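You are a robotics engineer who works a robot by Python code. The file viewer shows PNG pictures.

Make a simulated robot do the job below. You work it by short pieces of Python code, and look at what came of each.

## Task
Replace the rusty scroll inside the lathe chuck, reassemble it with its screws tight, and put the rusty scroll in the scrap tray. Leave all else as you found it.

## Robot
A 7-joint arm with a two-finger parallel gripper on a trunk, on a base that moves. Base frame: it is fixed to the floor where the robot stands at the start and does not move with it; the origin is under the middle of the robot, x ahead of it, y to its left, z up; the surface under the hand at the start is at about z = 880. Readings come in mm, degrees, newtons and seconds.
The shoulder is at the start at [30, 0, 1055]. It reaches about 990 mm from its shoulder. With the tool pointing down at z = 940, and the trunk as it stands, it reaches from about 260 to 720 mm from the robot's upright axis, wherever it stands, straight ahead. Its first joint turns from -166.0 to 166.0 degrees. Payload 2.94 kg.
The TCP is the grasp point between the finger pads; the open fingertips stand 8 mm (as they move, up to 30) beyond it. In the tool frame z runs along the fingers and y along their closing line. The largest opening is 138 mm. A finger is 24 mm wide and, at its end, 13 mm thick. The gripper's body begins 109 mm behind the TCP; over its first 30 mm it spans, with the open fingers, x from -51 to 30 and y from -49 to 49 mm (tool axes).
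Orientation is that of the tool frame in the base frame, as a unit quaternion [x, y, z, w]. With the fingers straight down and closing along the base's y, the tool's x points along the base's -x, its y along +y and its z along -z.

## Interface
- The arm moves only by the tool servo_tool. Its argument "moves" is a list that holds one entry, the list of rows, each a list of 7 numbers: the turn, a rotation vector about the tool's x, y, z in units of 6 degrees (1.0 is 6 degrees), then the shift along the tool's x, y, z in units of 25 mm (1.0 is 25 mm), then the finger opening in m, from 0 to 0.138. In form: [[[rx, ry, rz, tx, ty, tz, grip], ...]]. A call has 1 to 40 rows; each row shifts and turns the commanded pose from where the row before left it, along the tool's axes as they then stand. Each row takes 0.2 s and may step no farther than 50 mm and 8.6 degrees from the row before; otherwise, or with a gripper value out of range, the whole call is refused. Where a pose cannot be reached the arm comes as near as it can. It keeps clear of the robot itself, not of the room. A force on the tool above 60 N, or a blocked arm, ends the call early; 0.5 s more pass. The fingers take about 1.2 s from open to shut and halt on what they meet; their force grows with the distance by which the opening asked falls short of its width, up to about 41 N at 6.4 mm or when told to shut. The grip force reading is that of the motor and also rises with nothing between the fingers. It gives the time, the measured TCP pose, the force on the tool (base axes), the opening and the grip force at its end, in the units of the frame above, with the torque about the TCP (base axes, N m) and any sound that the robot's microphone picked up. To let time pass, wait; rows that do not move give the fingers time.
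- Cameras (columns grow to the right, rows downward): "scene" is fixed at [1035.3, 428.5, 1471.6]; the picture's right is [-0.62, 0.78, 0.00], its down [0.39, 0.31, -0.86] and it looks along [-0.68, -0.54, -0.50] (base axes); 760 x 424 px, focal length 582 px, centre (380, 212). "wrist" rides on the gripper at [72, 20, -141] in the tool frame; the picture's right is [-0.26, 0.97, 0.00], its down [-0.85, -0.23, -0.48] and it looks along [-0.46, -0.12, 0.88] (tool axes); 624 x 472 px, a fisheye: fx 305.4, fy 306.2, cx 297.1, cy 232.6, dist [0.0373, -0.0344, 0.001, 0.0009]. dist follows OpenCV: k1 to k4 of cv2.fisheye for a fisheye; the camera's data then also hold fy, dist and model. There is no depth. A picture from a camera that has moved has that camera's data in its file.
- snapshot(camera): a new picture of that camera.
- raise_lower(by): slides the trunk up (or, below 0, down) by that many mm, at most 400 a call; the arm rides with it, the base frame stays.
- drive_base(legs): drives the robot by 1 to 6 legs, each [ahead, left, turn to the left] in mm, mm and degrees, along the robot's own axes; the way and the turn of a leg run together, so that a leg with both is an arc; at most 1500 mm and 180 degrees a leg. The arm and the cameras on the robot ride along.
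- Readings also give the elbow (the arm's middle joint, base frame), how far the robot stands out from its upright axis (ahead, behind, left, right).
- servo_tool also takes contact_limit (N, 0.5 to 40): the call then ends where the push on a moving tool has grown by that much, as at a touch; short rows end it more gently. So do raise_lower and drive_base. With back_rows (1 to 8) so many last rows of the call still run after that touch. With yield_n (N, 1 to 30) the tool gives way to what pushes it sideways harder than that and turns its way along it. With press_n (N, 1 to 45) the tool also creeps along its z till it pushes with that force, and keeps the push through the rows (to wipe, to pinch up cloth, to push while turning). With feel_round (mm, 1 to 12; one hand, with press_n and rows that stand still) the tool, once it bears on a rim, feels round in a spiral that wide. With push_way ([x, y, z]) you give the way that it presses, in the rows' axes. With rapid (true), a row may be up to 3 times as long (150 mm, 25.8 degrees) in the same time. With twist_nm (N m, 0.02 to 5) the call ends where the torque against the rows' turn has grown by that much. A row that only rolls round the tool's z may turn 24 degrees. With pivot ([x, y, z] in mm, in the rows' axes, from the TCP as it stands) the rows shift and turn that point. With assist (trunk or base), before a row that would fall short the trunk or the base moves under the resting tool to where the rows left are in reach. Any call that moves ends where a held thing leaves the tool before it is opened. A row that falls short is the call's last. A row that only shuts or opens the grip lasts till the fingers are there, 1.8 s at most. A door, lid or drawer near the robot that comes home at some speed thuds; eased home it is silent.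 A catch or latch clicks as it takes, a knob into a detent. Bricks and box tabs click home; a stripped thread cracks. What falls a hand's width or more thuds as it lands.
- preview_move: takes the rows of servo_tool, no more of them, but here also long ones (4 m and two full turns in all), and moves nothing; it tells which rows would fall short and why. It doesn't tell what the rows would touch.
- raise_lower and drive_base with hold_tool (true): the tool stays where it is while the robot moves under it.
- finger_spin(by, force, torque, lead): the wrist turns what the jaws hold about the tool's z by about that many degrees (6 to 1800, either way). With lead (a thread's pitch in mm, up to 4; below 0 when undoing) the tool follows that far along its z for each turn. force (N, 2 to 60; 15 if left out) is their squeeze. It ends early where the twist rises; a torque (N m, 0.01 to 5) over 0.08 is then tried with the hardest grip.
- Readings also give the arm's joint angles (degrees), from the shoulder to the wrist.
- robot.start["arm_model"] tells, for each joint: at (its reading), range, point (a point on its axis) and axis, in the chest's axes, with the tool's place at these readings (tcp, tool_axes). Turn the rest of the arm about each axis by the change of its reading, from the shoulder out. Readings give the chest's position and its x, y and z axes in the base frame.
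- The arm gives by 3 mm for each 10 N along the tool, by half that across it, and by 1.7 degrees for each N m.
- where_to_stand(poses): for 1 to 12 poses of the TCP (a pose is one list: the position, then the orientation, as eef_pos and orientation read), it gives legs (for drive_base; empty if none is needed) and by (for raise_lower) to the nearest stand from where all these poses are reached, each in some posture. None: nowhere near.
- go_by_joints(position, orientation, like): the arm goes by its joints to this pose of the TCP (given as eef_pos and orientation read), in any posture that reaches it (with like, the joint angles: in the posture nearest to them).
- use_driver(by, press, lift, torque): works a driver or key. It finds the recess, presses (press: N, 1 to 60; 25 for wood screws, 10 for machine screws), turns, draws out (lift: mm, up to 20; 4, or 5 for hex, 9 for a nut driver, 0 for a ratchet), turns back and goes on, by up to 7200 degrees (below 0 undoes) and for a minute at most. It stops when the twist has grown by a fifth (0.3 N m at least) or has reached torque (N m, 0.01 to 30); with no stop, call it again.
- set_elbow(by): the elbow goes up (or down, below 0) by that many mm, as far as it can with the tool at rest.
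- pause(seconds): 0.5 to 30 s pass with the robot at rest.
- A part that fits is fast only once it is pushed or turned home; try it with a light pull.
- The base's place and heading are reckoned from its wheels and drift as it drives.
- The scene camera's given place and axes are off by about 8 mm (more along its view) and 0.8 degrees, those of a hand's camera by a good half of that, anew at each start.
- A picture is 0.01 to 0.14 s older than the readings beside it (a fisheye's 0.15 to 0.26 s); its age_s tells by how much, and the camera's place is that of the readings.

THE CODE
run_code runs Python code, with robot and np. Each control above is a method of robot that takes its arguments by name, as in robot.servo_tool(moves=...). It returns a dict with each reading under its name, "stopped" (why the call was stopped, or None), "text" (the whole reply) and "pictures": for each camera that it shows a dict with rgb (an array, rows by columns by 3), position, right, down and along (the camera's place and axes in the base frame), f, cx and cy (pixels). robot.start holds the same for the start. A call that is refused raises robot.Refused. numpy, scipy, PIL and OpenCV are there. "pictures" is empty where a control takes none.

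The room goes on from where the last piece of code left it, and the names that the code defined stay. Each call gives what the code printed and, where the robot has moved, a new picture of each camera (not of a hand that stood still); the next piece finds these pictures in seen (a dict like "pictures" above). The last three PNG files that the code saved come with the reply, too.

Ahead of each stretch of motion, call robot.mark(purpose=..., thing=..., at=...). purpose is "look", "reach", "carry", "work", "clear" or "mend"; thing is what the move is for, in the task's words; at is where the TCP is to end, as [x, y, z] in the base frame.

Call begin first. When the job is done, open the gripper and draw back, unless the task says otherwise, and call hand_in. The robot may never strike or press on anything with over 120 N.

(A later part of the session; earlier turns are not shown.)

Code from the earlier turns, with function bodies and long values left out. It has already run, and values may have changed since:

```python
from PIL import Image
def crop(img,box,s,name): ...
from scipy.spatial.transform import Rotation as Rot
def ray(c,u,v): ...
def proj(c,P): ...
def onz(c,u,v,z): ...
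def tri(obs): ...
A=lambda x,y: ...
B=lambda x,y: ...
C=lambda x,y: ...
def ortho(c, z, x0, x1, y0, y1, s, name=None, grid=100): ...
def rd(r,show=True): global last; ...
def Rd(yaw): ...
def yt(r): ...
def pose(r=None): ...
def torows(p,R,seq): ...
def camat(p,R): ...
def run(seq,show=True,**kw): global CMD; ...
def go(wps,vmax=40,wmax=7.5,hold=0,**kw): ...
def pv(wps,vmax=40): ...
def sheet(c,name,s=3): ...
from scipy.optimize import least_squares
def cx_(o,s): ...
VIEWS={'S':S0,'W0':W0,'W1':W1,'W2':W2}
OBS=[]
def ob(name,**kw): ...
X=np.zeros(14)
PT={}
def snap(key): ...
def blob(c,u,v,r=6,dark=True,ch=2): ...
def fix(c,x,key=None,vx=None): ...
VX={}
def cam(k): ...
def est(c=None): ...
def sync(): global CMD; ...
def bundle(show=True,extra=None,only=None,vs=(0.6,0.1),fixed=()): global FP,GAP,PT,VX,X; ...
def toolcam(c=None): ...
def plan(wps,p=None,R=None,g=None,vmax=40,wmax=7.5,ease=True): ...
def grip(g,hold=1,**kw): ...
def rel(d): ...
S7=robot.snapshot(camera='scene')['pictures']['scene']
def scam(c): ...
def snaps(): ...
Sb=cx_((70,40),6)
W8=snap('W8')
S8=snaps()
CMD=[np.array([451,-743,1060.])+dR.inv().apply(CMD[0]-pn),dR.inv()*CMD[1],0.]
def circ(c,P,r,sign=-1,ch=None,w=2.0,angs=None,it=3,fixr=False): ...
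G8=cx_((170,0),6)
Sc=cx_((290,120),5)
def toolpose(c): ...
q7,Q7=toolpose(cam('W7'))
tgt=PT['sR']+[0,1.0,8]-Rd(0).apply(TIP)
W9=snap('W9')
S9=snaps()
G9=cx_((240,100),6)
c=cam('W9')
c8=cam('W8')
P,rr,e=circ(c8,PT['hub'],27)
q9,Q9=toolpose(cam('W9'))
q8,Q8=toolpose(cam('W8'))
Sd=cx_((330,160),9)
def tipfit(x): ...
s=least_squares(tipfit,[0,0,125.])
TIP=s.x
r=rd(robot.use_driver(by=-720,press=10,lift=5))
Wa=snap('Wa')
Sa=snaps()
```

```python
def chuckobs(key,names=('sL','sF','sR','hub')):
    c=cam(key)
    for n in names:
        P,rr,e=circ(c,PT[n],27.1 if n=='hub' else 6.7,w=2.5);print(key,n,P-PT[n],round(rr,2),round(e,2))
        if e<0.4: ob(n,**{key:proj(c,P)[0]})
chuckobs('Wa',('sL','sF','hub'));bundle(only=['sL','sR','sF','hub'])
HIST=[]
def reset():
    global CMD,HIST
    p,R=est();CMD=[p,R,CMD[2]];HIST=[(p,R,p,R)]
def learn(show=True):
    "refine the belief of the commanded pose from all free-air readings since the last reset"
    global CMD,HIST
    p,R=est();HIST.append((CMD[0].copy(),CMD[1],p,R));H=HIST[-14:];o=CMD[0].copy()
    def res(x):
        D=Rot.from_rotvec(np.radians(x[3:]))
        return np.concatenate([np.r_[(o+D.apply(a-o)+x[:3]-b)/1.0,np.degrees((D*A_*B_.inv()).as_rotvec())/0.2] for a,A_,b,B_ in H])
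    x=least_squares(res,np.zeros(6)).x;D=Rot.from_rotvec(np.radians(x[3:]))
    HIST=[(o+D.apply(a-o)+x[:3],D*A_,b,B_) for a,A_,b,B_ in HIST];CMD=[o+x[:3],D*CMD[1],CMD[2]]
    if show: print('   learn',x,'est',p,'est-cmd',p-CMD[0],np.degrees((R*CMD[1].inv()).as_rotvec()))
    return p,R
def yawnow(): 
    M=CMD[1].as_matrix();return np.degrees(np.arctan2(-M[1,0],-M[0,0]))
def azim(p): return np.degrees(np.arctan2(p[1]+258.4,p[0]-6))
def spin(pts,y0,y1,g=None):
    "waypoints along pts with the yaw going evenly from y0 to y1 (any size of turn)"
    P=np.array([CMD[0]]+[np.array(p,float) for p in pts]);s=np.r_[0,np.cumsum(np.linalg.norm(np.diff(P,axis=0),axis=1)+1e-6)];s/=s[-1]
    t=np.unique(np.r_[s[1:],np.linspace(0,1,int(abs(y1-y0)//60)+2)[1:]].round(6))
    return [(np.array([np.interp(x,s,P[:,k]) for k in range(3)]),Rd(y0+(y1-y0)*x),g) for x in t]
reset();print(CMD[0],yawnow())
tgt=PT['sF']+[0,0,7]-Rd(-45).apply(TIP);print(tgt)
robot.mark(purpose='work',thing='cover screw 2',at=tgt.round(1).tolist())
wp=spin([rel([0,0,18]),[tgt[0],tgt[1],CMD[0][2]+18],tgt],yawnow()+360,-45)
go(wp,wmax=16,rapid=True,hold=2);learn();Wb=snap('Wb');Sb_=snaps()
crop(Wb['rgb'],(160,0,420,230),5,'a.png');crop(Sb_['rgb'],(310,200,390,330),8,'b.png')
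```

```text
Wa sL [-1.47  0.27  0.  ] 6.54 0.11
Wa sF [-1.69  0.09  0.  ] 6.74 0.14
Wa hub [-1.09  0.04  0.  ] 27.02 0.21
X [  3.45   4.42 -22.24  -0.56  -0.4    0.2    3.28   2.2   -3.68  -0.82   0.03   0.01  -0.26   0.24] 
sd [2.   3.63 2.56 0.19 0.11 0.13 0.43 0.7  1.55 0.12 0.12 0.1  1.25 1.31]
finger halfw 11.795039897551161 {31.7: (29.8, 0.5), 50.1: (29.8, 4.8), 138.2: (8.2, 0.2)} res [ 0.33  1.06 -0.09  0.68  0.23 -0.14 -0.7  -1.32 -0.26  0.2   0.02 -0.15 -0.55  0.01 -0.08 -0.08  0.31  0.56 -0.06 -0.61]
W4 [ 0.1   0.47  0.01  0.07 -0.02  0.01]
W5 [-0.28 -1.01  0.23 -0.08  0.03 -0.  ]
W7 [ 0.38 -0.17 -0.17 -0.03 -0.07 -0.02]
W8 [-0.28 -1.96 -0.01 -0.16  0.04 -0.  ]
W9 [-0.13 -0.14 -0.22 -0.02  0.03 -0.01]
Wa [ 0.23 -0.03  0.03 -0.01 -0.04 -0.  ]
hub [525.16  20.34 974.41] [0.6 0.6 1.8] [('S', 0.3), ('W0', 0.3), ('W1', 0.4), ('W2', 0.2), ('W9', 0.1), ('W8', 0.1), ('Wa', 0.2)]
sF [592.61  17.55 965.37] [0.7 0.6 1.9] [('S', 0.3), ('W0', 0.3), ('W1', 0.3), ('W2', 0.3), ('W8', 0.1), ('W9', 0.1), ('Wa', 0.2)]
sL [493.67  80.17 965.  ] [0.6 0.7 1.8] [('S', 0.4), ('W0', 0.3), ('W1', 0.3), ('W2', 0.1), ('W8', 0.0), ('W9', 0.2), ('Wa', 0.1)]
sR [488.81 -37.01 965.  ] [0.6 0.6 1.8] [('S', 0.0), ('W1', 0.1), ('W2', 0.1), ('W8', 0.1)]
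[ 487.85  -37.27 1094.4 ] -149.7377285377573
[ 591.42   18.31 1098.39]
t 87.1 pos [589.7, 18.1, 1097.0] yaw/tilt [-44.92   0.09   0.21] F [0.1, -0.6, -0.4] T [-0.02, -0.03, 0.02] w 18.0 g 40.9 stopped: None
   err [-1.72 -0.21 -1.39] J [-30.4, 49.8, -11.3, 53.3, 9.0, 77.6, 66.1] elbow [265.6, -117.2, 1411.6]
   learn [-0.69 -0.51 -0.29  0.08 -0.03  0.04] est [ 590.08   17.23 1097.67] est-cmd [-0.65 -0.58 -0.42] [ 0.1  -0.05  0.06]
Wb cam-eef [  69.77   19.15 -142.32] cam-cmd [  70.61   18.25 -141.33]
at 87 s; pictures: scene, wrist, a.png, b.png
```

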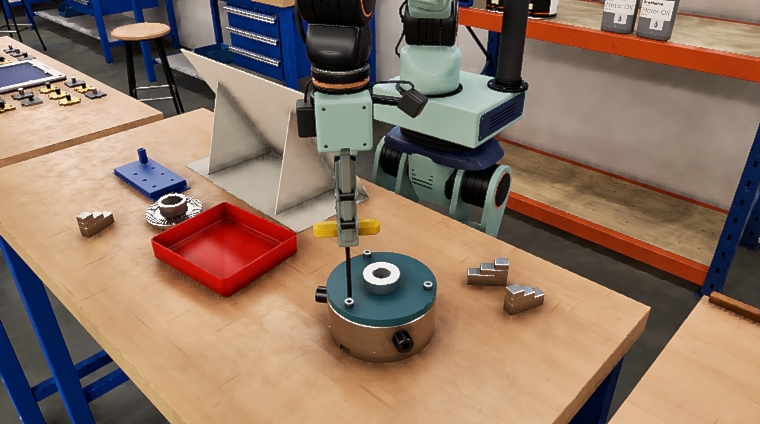

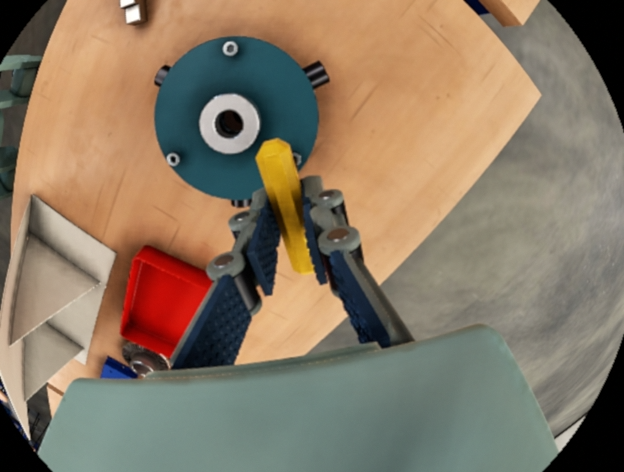

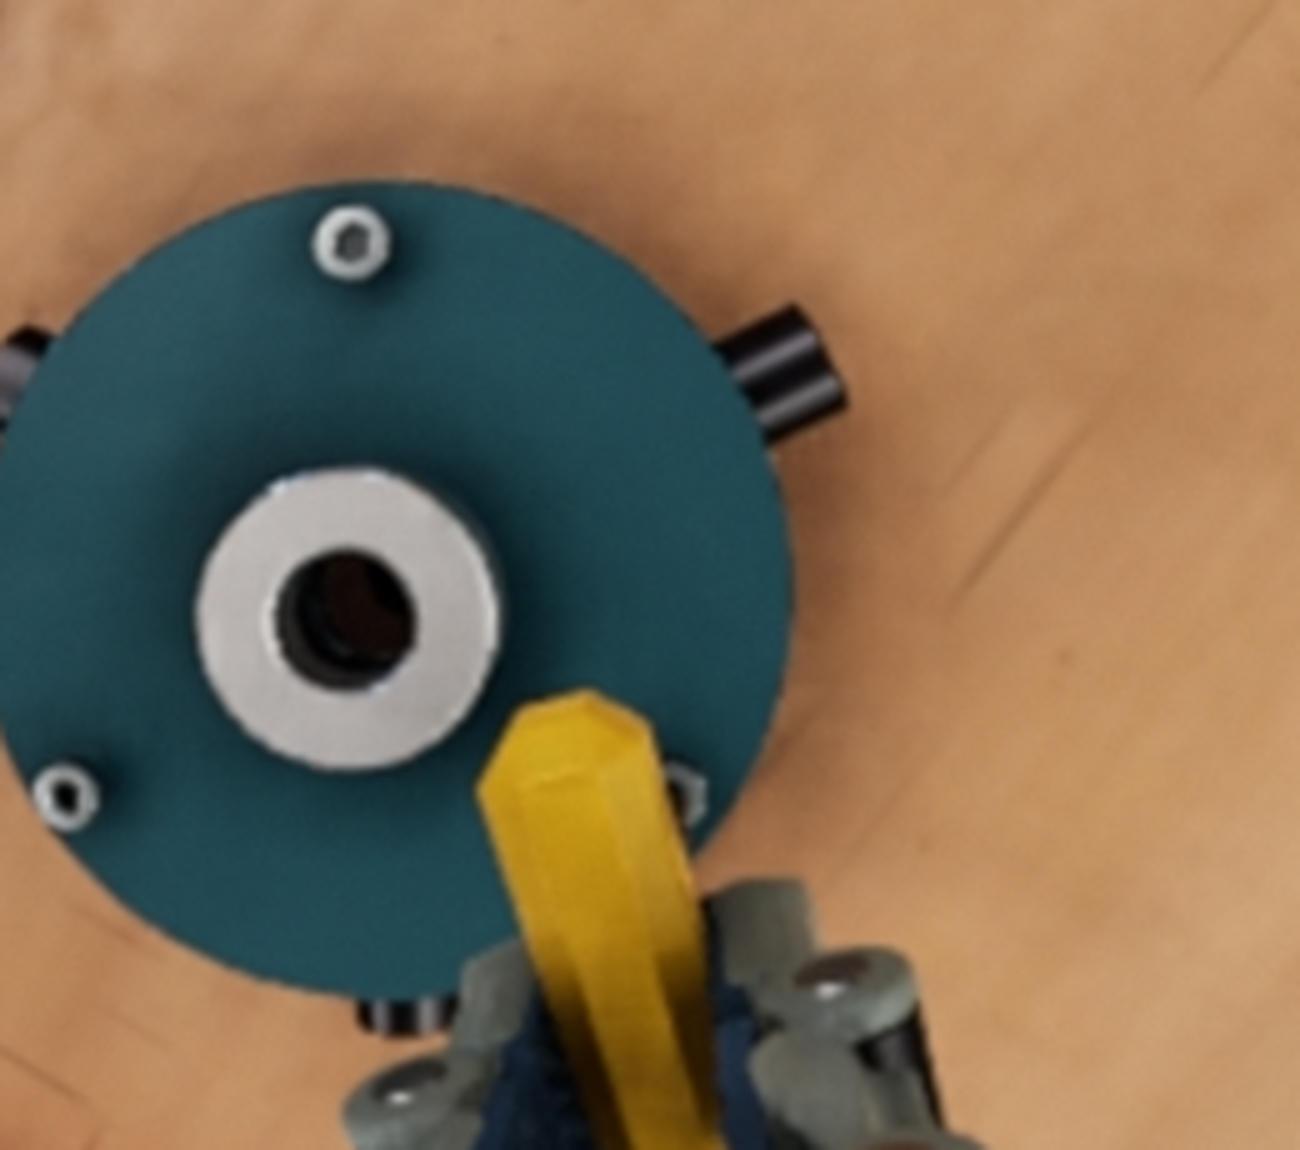

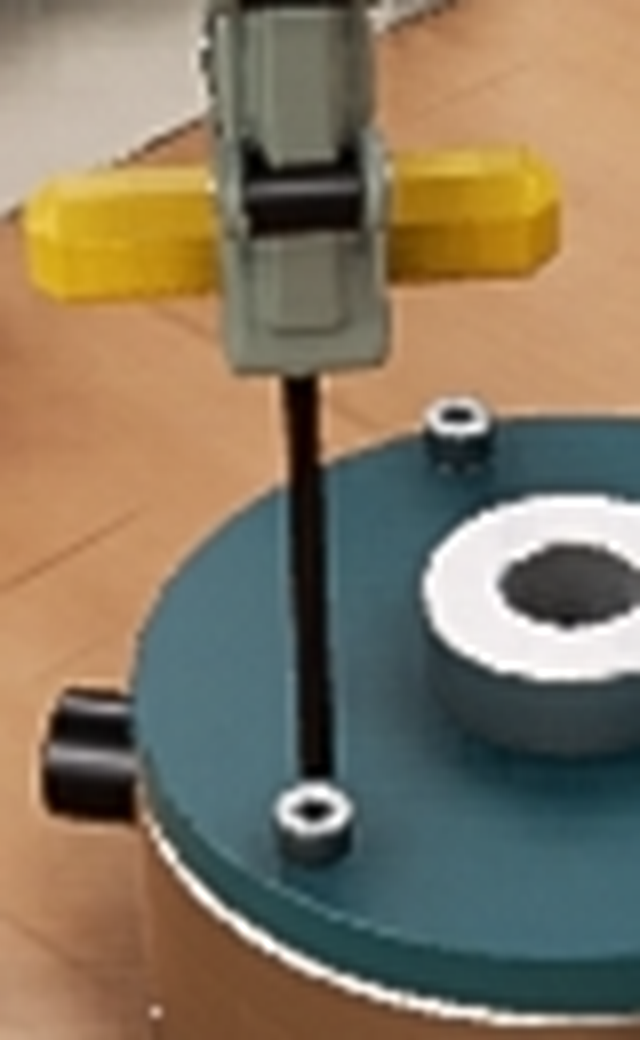

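```python
def resect(key,pts,show=True):
    "refit a view's pose to known round features [(P,r),...]; returns the corrected camera"
    c=cam(key);ob_=[]
    for P,r in pts:
        Q,rr,e=circ(c,P,r,w=2.5)
        if e<0.45 and abs(rr-r)<0.6: ob_.append((np.array(P),proj(c,Q)[0]))
        else: print('skip',P,rr,e)
    def res(v):
        cc=fix(VIEWS[key],X,key,v)
        return np.r_[np.concatenate([(proj(cc,P)[0]-uv)/0.25 for P,uv in ob_]),v[:3]/0.7,v[3:]/0.12]
    VX[key]=least_squares(res,np.zeros(6)).x
    if show: print(key,'VX',VX[key],len(ob_))
    return cam(key)
c=resect('Wb',[(PT['sL'],6.7),(PT['hub'],27.1),(PT['sR']+[0,0,2.2],6.7)])
q,Q=toolpose(c);d=q+Q.apply(TIP)-PT['sF'];print('tip-screw',d)
if np.hypot(*d[:2])>1.7:
    go([(rel([-d[0],-d[1],0]),None,0)])
r=rd(robot.use_driver(by=-220,press=10,lift=5));print(r['text'])
Wc=snap('Wc');Sc_=snaps();crop(Sc_['rgb'],(310,200,390,330),8,'b.png')
```

```text
Wb VX [ 0.15  1.69 -0.27  0.23 -0.03 -0.08] 3
tip-screw [-0.57  1.05  6.48]
t 109.8 pos [590.9, 16.1, 1091.4] yaw/tilt [179.2    0.46  -0.12] F [0.0, 0.2, -1.4] T [-0.01, -0.03, 0.0] w 18.0 g 41.1 stopped: None
time: 109.8
eef_pos: [590.9, 16.1, 1091.4]
orientation: [1.0, -0.007, 0.004, 0.001]
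contact_force: [0.0, 0.2, -1.4]
ft_torque: [-0.01, -0.03, 0.0]
width: 18.0
grip_force: 41.1
joint angles: [-11.4, 52.2, 31.2, 54.6, -25.1, 78.4, -142.0]
elbow: [302.3, -182.0, 1400.6]
trunk travel left (down, up): [-424.0, 30.0]
robot x, y, heading: [-25.4, -257.0, 0.2]
stands out: [709.0, 283.0, 324.0, 283.0]
chest position: [-24.0, -258.5, 1204.0]
chest axes: [[1.0, 0.0022, 0.0], [-0.0022, 1.0, 0.0], [0.0, 0.0, 1.0]]
turned: -210.0
Wc cam-eef [  71.82   19.79 -142.19] cam-cmd [ -65.53   34.33 -136.11]
at 110 s; pictures: scene, wrist, b.png
```

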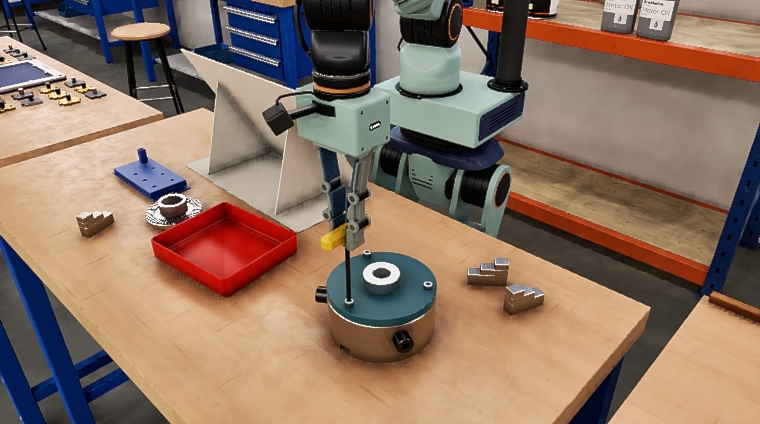

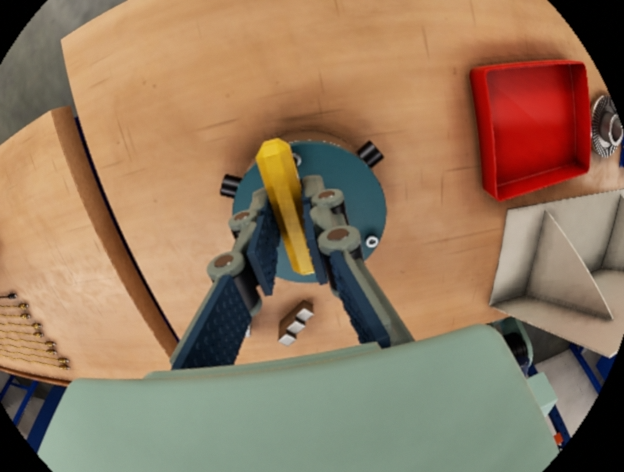

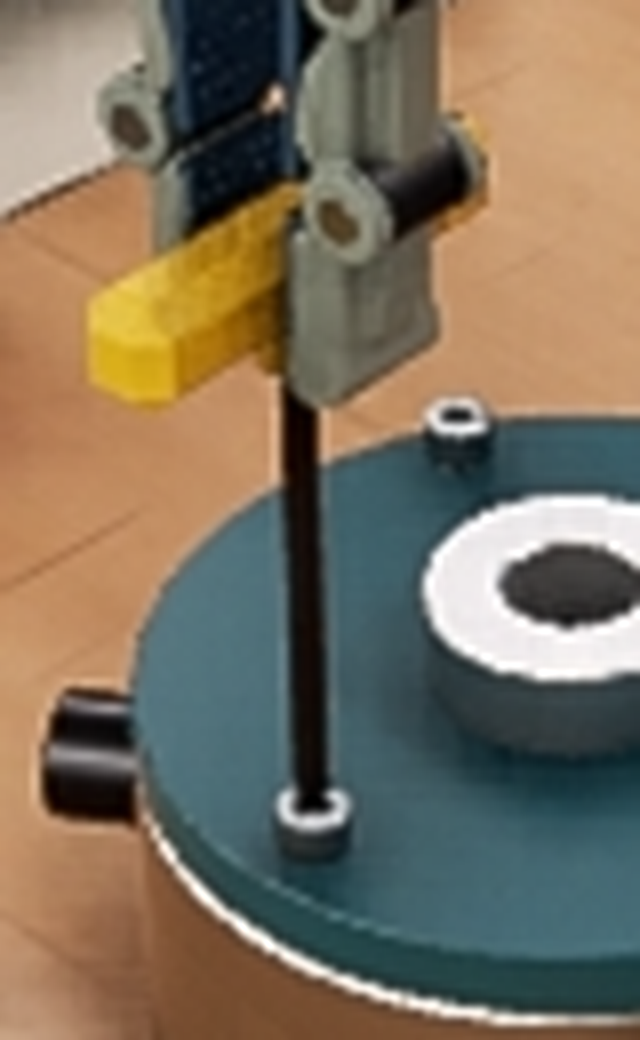

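```python
reset();print(CMD[0],yawnow())
tgt=PT['sL']+[0,0,7]-Rd(-35).apply(TIP);print(tgt)
robot.mark(purpose='work',thing='cover screw 3',at=tgt.round(1).tolist())
y0=yawnow()%360;up=rel([0,0,9]);top=CMD[0][2]+22
c0=CMD;CMD=[up,CMD[1],0];wp=spin([[up[0]-8,up[1]+5,top],[tgt[0],tgt[1],top],tgt],y0,-35);CMD=c0
seq=plan([(up,Rd(y0),0)],ease=False);seq+=plan(wp,p=seq[-1][0],R=seq[-1][1],wmax=16);seq+=[seq[-1]]*2
run(seq,rapid=True);learn();Wd=snap('Wd');Sd_=snaps()
c=resect('Wd',[(PT['sF']+[0,0,.7],6.7),(PT['hub'],27.1),(PT['sR']+[0,0,2.2],6.7)])
q,Q=toolpose(c);d=q+Q.apply(TIP)-PT['sL'];print('tip-screw',d)
crop(Wd['rgb'],(160,80,420,310),5,'a.png');crop(Sd_['rgb'],(390,190,470,320),8,'b.png')
```

```text
[ 591.03   16.18 1092.02] 179.16244889946506
[ 492.37   80.71 1098.01]
t 113.5 pos [491.5, 81.7, 1097.4] yaw/tilt [-35.02   0.36   0.01] F [-0.4, -0.7, -0.1] T [0.02, 0.0, 0.04] w 18.0 g 40.8 stopped: None
   err [-0.87  0.99 -0.61] J [-40.3, 39.1, -8.7, 72.1, 5.7, 68.9, 66.6] elbow [203.0, -98.1, 1462.6]
   learn [-0.49  0.73 -0.83 -0.02 -0.2   0.03] est [ 491.44   82.21 1096.7 ] est-cmd [-0.44  0.77 -0.48] [ 0.01 -0.16  0.06]
Wd cam-eef [  72.24   20.46 -139.6 ] cam-cmd [  72.98   20.24 -139.7 ]
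skip [592.61  17.55 966.07] 6.96378990997645 0.8460026676845495
skip [525.16  20.34 974.41] 25.53248468763541 1.4996761788113364
Wd VX [ 0.41 -0.32  0.27 -0.07 -0.06  0.03] 1
tip-screw [0.65 1.39 5.42]
at 114 s; pictures: scene, wrist, a.png, b.png
```

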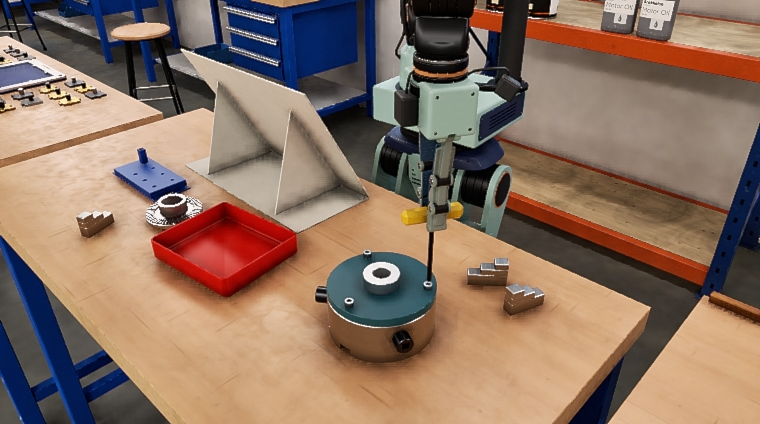

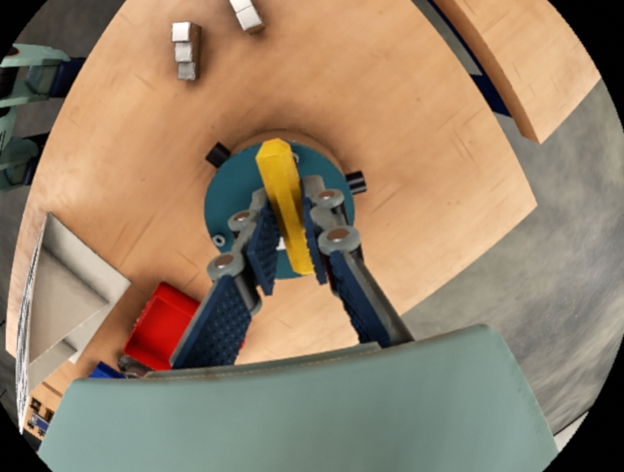

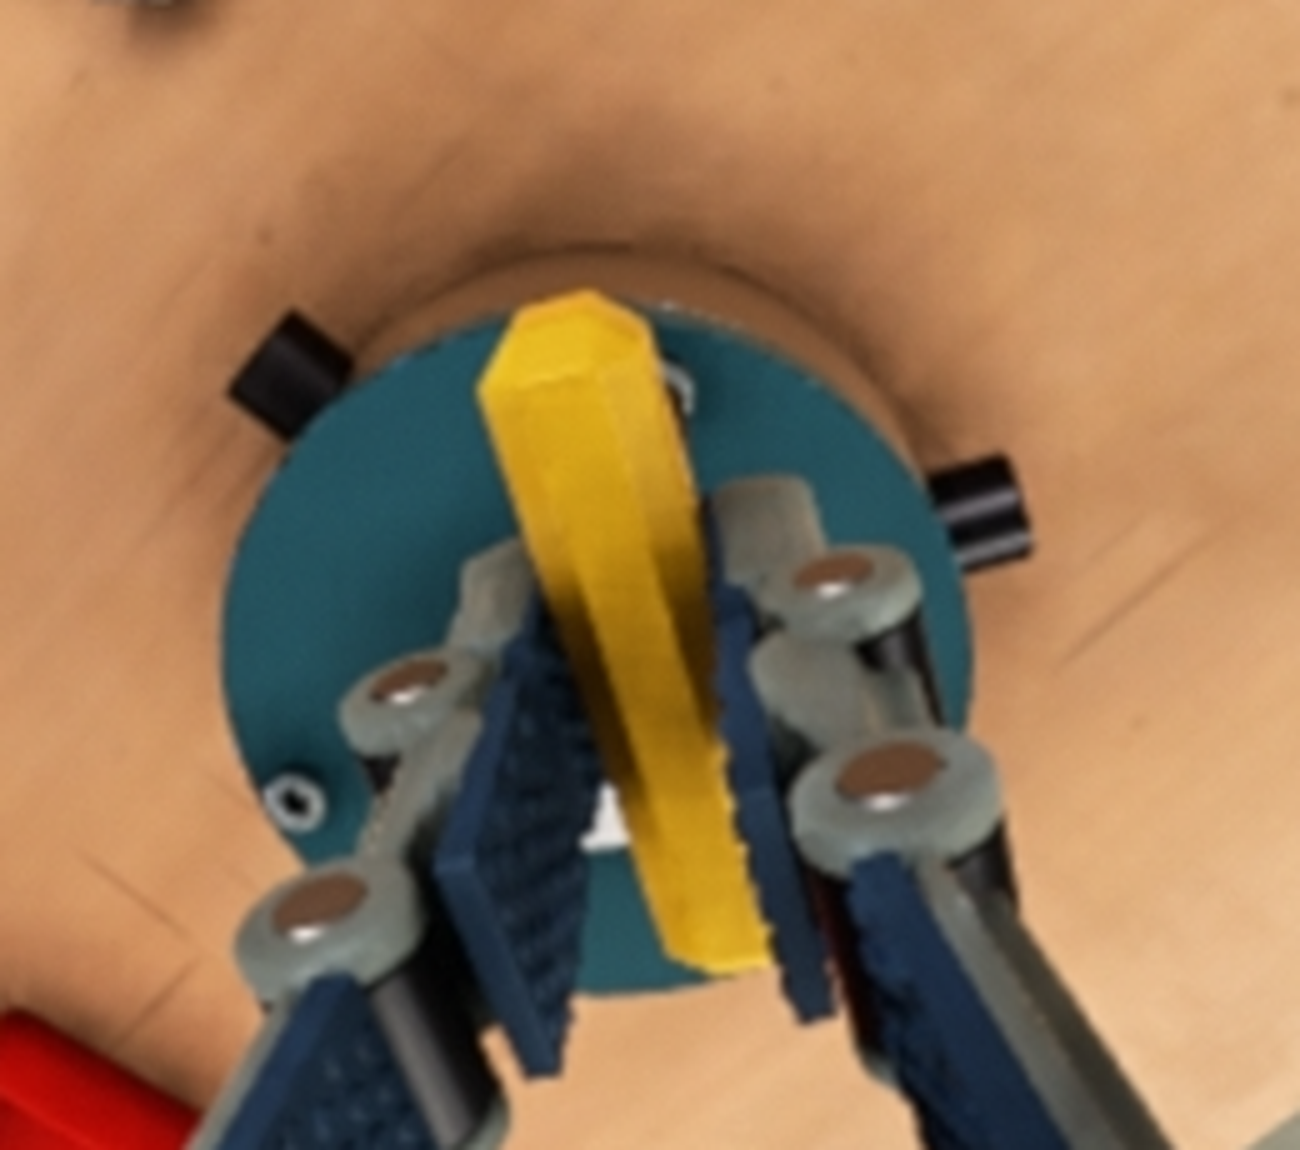

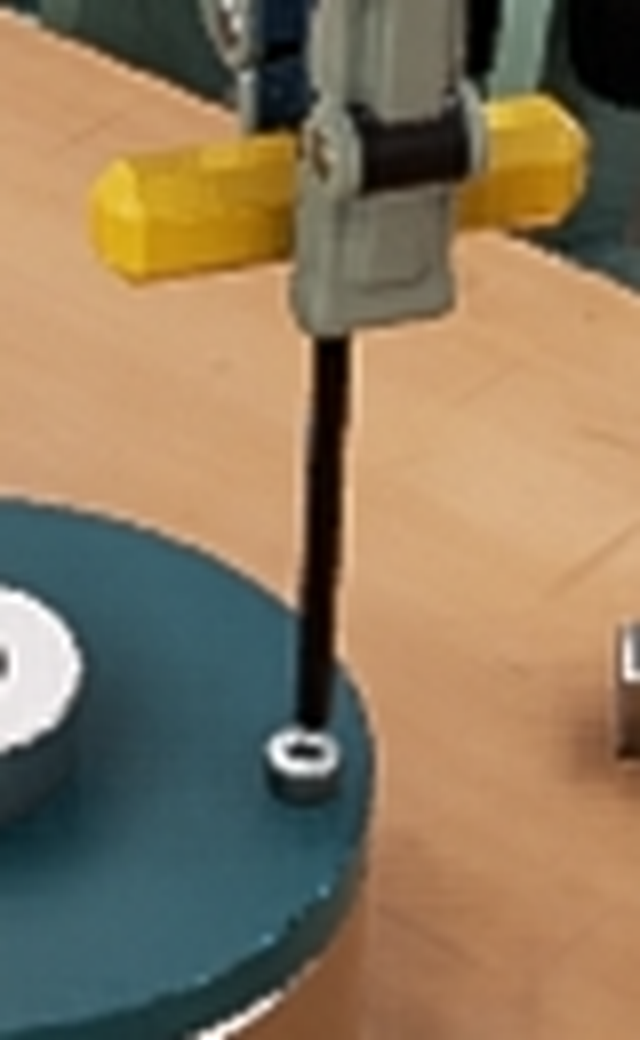

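```python
r=rd(robot.use_driver(by=-220,press=10,lift=5));print(r['text'])
We=snap('We');Se=snaps();crop(Se['rgb'],(390,190,470,320),8,'b.png')
```

```text
t 176.1 pos [494.1, 86.9, 1089.7] yaw/tilt [10.56  0.57 -1.21] F [-0.1, 1.1, -0.4] T [0.01, 0.02, -0.04] w 18.0 g 40.4 stopped: the bit has found no recess
time: 176.1
eef_pos: [494.1, 86.9, 1089.7]
orientation: [-0.092, 0.996, -0.011, 0.004]
contact_force: [-0.1, 1.1, -0.4]
mean force: [-0.13, 0.03, 3.45]
ft_torque: [0.01, 0.02, -0.04]
width: 18.0
grip_force: 40.4
joint angles: [-34.8, 40.4, 1.9, 70.7, -2.6, 69.2, 26.7]
elbow: [217.8, -108.7, 1455.9]
trunk travel left (down, up): [-424.0, 30.0]
robot x, y, heading: [-25.4, -257.0, 0.2]
stands out: [569.0, 283.0, 401.0, 283.0]
chest position: [-24.0, -258.4, 1203.9]
chest axes: [[1.0, 0.0022, 0.0001], [-0.0022, 1.0, -0.0001], [-0.0001, 0.0001, 1.0]]
turned: 0.0
stopped: the bit has found no recess
We cam-eef [  72.44   19.5  -142.11] cam-cmd [  68.45  -30.41 -133.98]
at 176 s; pictures: scene, wrist, b.png
```

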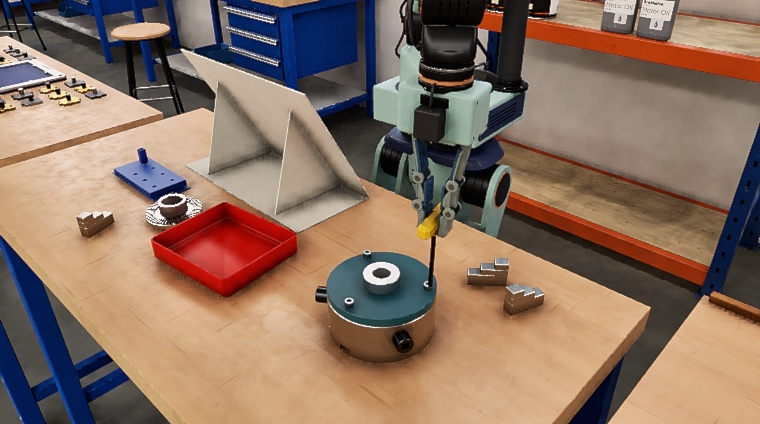

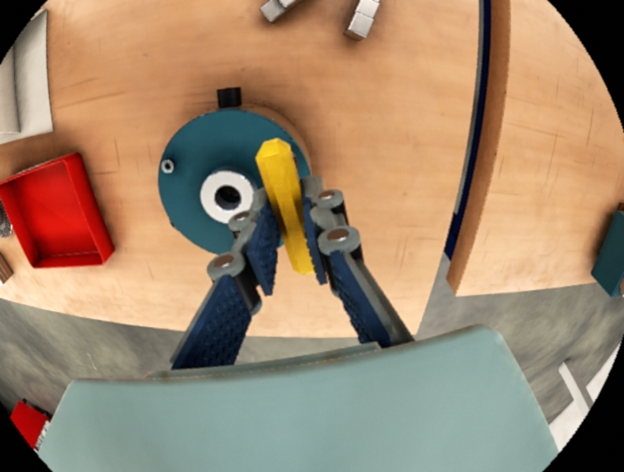

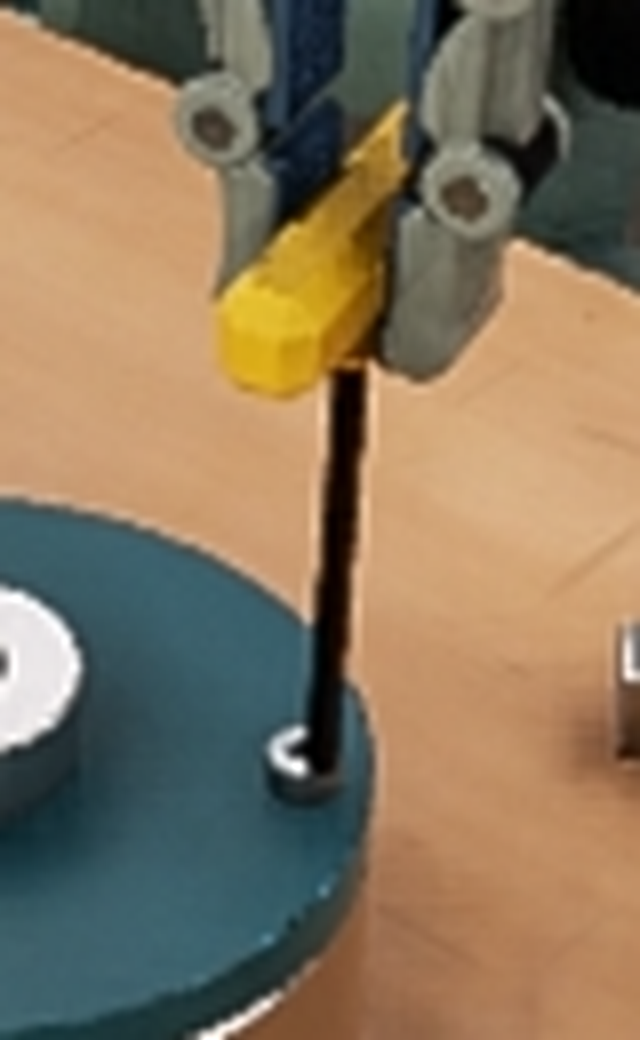

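```python
def headarc(c,zt,guess=(-1,0)):
    "screw head in the tool frame from the arc seen beside the handle"
    ct=toolcam(c);best=None
    for gx in (-2,0,2):
        for gy in (-2,0,2):
            try: P,rr,e=circ(ct,[guess[0]+gx,guess[1]+gy,zt],6.7,angs=np.r_[25:125:5],fixr=True,w=2.0,ch=0)
            except Exception: continue
            if best is None or e<best[1]: best=(P,e)
    return best
ims=[]
for k,zt in (('W9',133.8),('Wa',128.5),('Wb',132.3),('Wc',126.2),('Wd',131.7),('We',124.7)):
    print(k,headarc(VIEWS[k],zt))
    ims.append(ortho(toolcam(VIEWS[k]),zt,-15,15,-10,15,10,None,5))
Image.fromarray(np.hstack(ims)).save('a.png')
print(TIP)
d=np.abs(We['rgb'].astype(int)-W8['rgb'])[130:290,240:340].clip(0,255).astype(np.uint8)
Image.fromarray(np.hstack([W8['rgb'][130:290,240:340],We['rgb'][130:290,240:340],d])).resize((1500,800),Image.LANCZOS).save('b.png')
```

```text
W9 (array([ -0.33,   1.53, 133.8 ]), 0.15336000989865511)
Wa (array([ -1.2 ,  -0.08, 128.5 ]), 0.2529670143067045)
Wb (array([ -2.81,   0.09, 132.3 ]), 0.21352196580074848)
Wc (array([ -2.12,  -0.02, 126.2 ]), 0.20387902153528742)
Wd (array([ -1.73,  -2.11, 131.7 ]), 0.07311555876918586)
We (array([  3.78,  -5.4 , 124.7 ]), 0.22737514080339058)
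[ -1.38   0.3  126.02]
at 176 s; pictures: a.png, b.png
```

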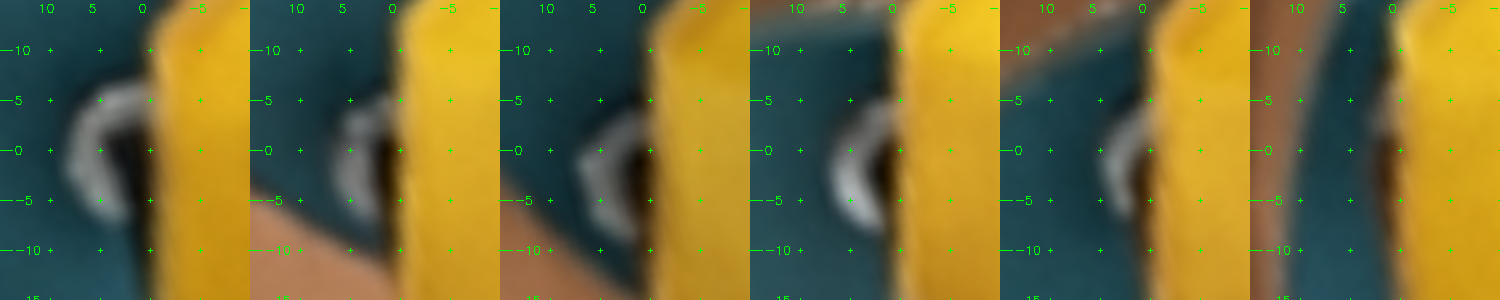

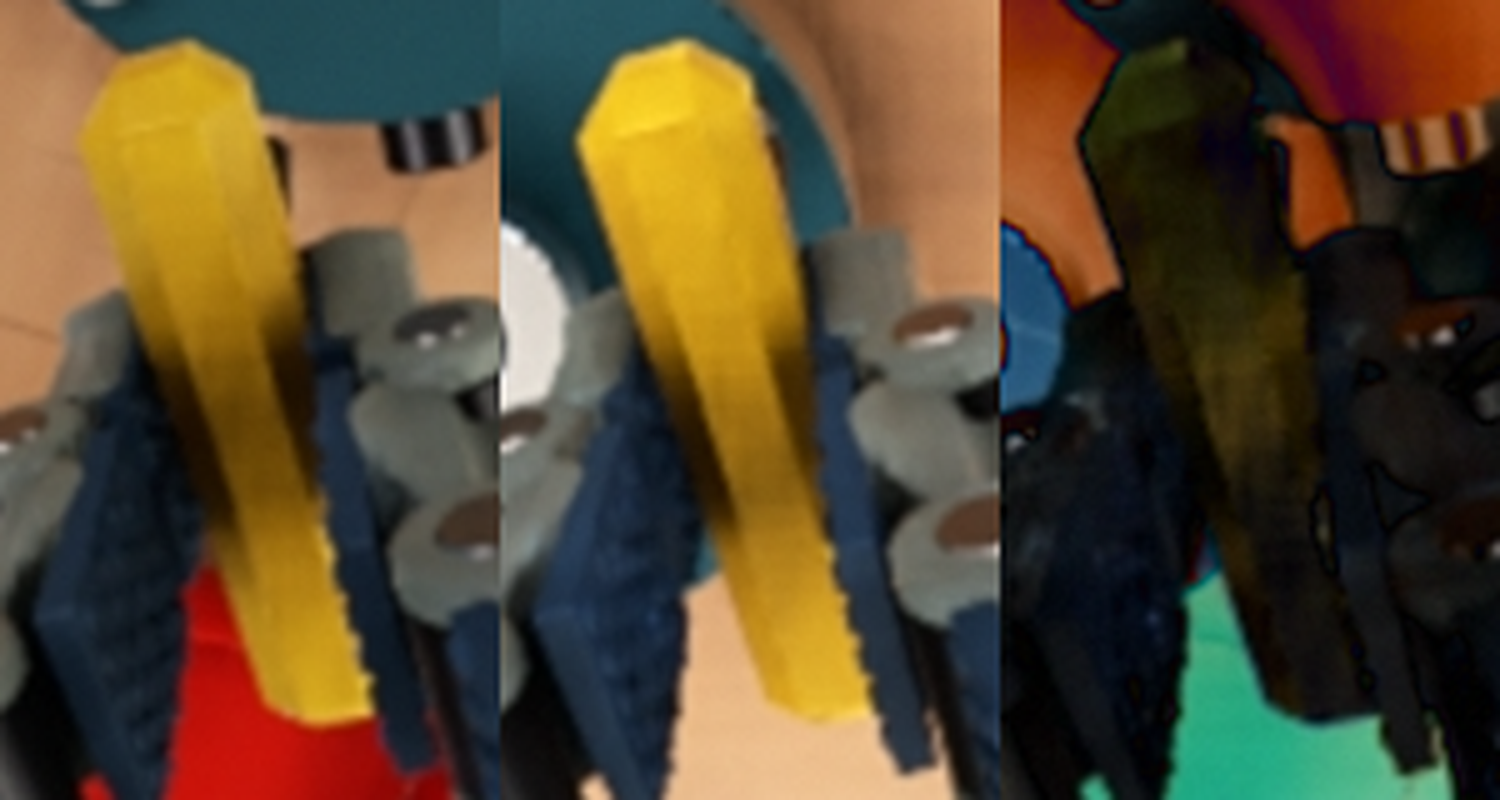

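```python
TIP=np.array([-1.6,0,126.]);reset()
def headoff(key,ztop):
    p,R=est(VIEWS[key]);zt=p[2]-ztop
    P,e=headarc(VIEWS[key],zt);d=R.apply(P-[TIP[0],TIP[1],zt]);print('head in tool',P,round(e,2),'-> move',d,'gap',zt-126);return d
tgt=PT['sL']+[0,0,6]-Rd(-35).apply(TIP)+[-0.3,-0.5,0]
robot.mark(purpose='mend',thing='cover screw 3',at=tgt.round(1).tolist())
go([(rel([0,0,7]),None,0),(tgt,Rd(-35),0)],hold=2);learn();snap('Wf');d=headoff('Wf',965)
Sf=snaps();crop(Sf['rgb'],(390,190,470,320),8,'b.png');ortho(toolcam(VIEWS['Wf']),132,-15,15,-10,15,20,'a.png',5);
```

```text
t 178.2 pos [493.3, 81.3, 1096.8] yaw/tilt [-34.66   0.11  -0.03] F [0.0, -1.0, -0.3] T [-0.01, -0.03, 0.02] w 18.0 g 40.6 stopped: None
   err [ 1.24  0.71 -0.2 ] J [-39.2, 39.3, -7.1, 71.7, 4.7, 69.2, 66.9] elbow [205.5, -100.3, 1462.3]
   learn [ 0.32  0.26 -0.14 -0.04 -0.03  0.14] est [ 492.68   81.11 1096.72] est-cmd [ 0.31  0.26 -0.14] [-0.04 -0.03  0.14]
Wf cam-eef [  72.26   18.99 -140.83] cam-cmd [  71.97   19.53 -140.71]
head in tool [ -1.88  -1.46 131.72] 0.25 -> move [-0.6  -1.36  0.  ] gap 5.715107936414597
at 178 s; pictures: scene, wrist, b.png, a.png
```

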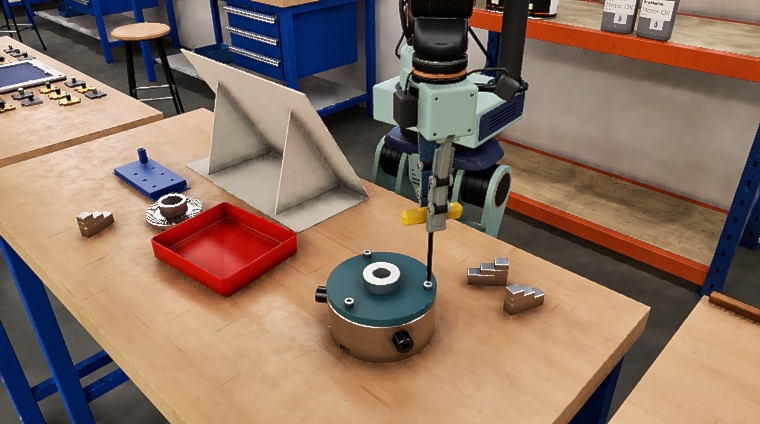

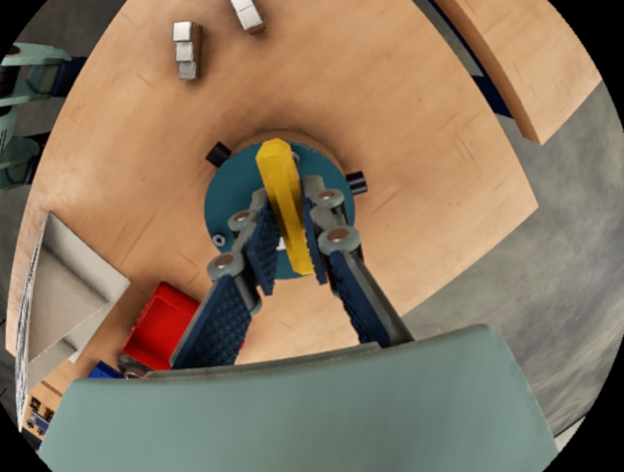

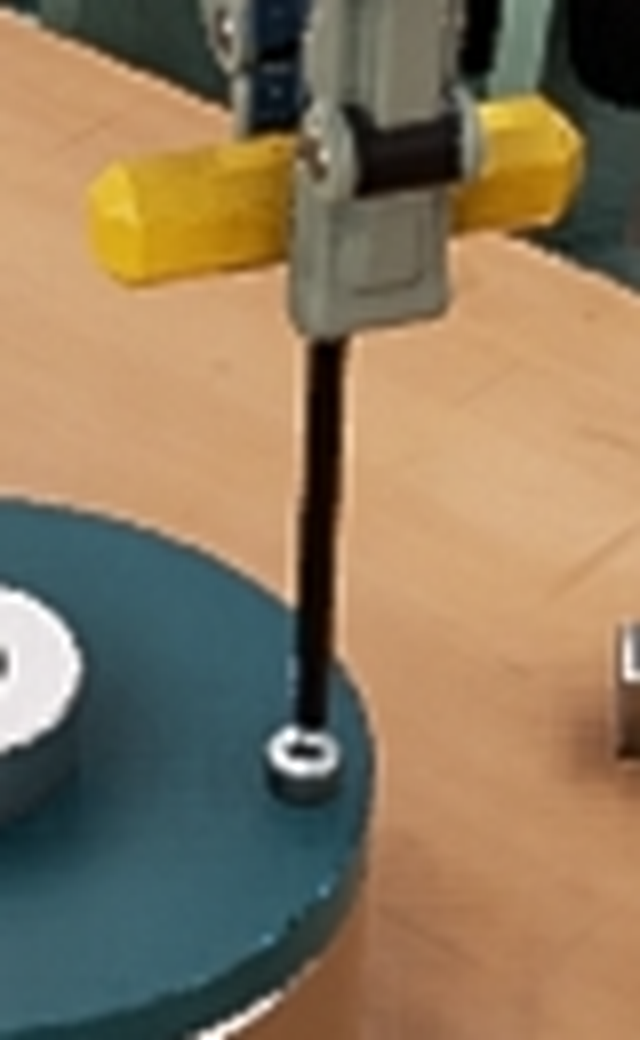

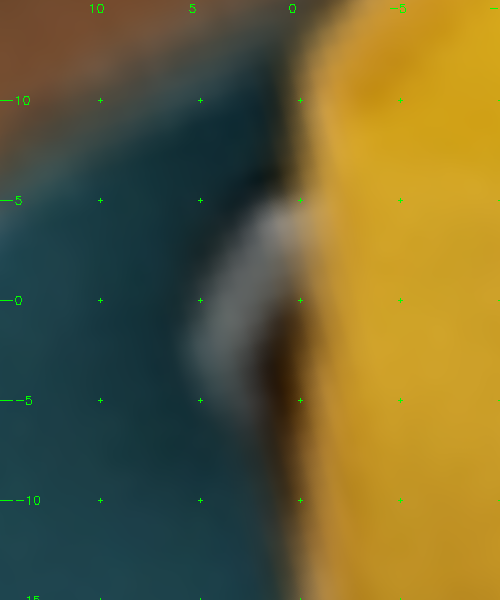

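```python
go([(rel([-0.4,-1.6,0]),None,0)],hold=2);snap('Wg');d=headoff('Wg',965)
if np.hypot(*d[:2])<1.1:
    robot.mark(purpose='work',thing='cover screw 3',at=CMD[0].round(1).tolist())
    r=rd(robot.use_driver(by=-220,press=10,lift=5));print(r['text'])
    snap('Wh');headoff('Wh',965.7)
Se=snaps();crop(Se['rgb'],(390,190,470,320),8,'b.png')
```

```text
t 178.9 pos [491.5, 78.3, 1096.0] yaw/tilt [-34.55   0.11  -0.03] F [-0.2, 0.4, -0.4] T [0.0, 0.01, -0.01] w 18.0 g 40.6 stopped: None
   err [-0.47 -0.95 -0.86] J [-39.1, 39.0, -7.1, 72.4, 4.7, 68.9, 66.7] elbow [204.1, -100.9, 1462.5]
Wg cam-eef [  70.58   20.99 -140.92] cam-cmd [  70.69   19.45 -140.01]
head in tool [ -1.11   0.15 130.99] 0.09 -> move [-0.32  0.4  -0.  ] gap 4.992189059078328
t 195.7 pos [491.7, 78.3, 1085.7] yaw/tilt [-176.45    0.43    1.05] F [0.7, 0.4, -1.1] T [-0.03, -0.05, -0.01] w 18.0 g 41.0 stopped: None
time: 195.7
eef_pos: [491.7, 78.3, 1085.7]
orientation: [0.999, 0.031, 0.004, -0.009]
contact_force: [0.7, 0.4, -1.1]
ft_torque: [-0.03, -0.05, -0.01]
width: 18.0
grip_force: 41.0
joint angles: [-11.0, 44.1, 39.8, 74.7, -27.7, 69.9, -131.8]
elbow: [266.1, -185.6, 1444.6]
trunk travel left (down, up): [-424.0, 30.0]
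robot x, y, heading: [-25.4, -257.0, 0.2]
stands out: [613.0, 283.0, 383.0, 283.0]
chest position: [-23.9, -258.4, 1204.0]
chest axes: [[1.0, 0.0022, -0.0001], [-0.0022, 1.0, -0.0001], [0.0001, 0.0001, 1.0]]
turned: -218.0
Wh cam-eef [  73.83   20.34 -140.96] cam-cmd [ -71.53   26.26 -129.99]
head in tool [ -1.26   0.11 120.01] 0.08 -> move [ 0.34 -0.09  0.  ] gap -5.985417787097731
at 196 s; pictures: scene, wrist, b.png
```

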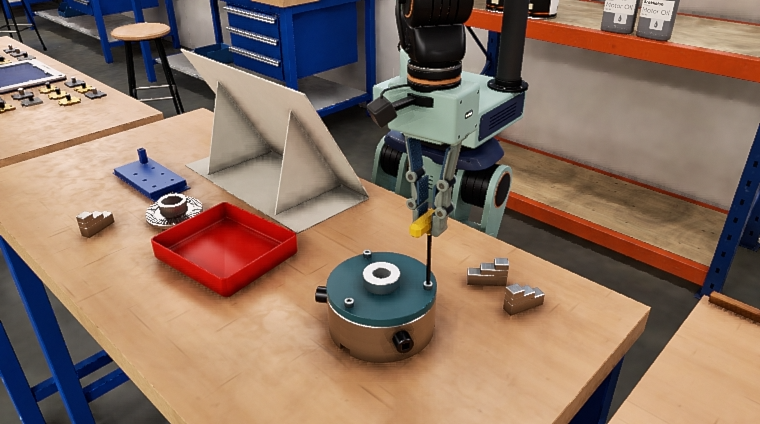

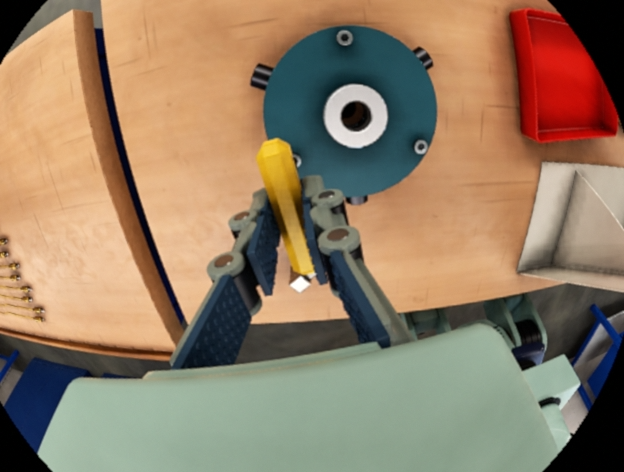

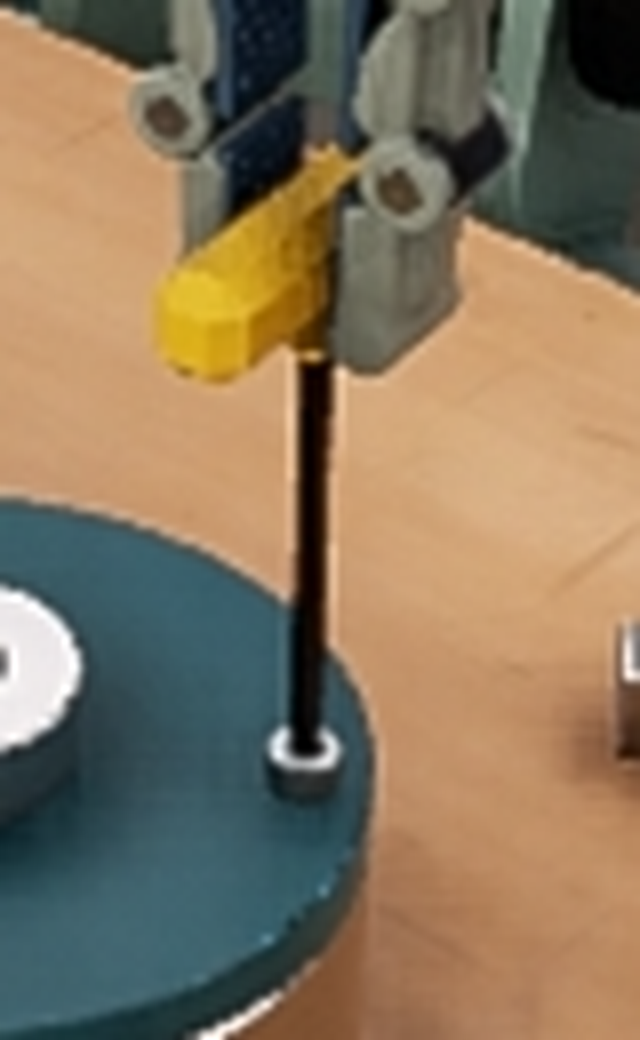

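```python
reset()
HOLD=PT['holder'].copy();print(HOLD)
tgt=np.array([HOLD[0],HOLD[1],HOLD[2]+12])-Rd(-95).apply(TIP)
robot.mark(purpose='carry',thing='hex key back to its holder',at=[449,-739,1007])
y0=yawnow()%360;up=CMD[0]+CMD[1].apply([0,0,-14])
seq=plan([(up,None,0)],vmax=10,ease=False)
c0=CMD;CMD=[up,CMD[1],0];wp=spin([[500,55,1125],[530,-330,1125],[505,-610,1115],[tgt[0],tgt[1],1095]],y0,-95)+[(tgt,Rd(-95),0)];CMD=c0
seq+=plan(wp,p=up,R=CMD[1],wmax=13,vmax=42);seq+=[seq[-1]]*2;print(len(seq))
print(robot.preview_move(moves=[torows(CMD[0],CMD[1],seq)])['text'])
run(seq,rapid=True);learn();snap('Wi')
RACK=['rn1','rn2','rn3','rf1','rf2','rf3']
def resect_rack(key,names=RACK,r=8):
    c=cam(key);ob_=[]
    for n in names:
        uv=proj(c,PT[n])[0]
        if not(r<uv[0]<623-r and r+1<uv[1]<470-r): continue
        try: b=np.array(blob(c,*uv,r=r))
        except Exception: continue
        if np.hypot(*(b-uv))<5: ob_.append((n,b))
    def res(v):
        cc=fix(VIEWS[key],X,key,v)
        return np.r_[np.concatenate([(proj(cc,PT[n])[0]-uv)/0.2 for n,uv in ob_]),v[:3]/0.9,v[3:]/0.15]
    s=least_squares(res,np.zeros(6),loss='soft_l1');VX[key]=s.x;print(key,'VX',s.x,[n for n,_ in ob_],'rms px',np.std(s.fun[:-6])*.2)
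    return cam(key)
c=resect_rack('Wi');q,Q=toolpose(c);print('tip-holder',q+Q.apply(TIP)-HOLD)
ortho(toolcam(VIEWS['Wi']),q[2]-HOLD[2],-15,15,-10,15,20,'a.png',5);crop(snaps()['rgb'],(100,80,190,200),8,'b.png')
```

```text
[ 450.44 -740.02  927.65]
28
every row is in reach
t 201.5 pos [450.9, -736.8, 1067.6] yaw/tilt [-95.11   0.15  -0.33] F [0.2, -0.8, -0.5] T [0.03, 0.0, 0.02] w 18.0 g 41.0 stopped: None
   err [0.33 1.63 1.95] J [37.1, 53.1, -22.4, 54.1, 18.3, 75.3, 39.6] elbow [243.5, -451.8, 1393.8]
   learn [ 0.01  0.88  2.39 -0.18 -0.06 -0.01] est [ 450.76 -736.61 1067.94] est-cmd [ 0.17  0.93 -0.11] [-0.25 -0.06 -0.08]
Wi cam-eef [  72.11   19.52 -141.54] cam-cmd [  73.2    19.64 -140.95]
Wi VX [ 0.82  0.6  -0.93  0.12 -0.13  0.  ] ['rn1', 'rn2', 'rn3', 'rf1', 'rf2', 'rf3'] rms px 0.12488388351471387
tip-holder [ 1.63  1.73 13.64]
at 201 s; pictures: scene, wrist, a.png, b.png
```

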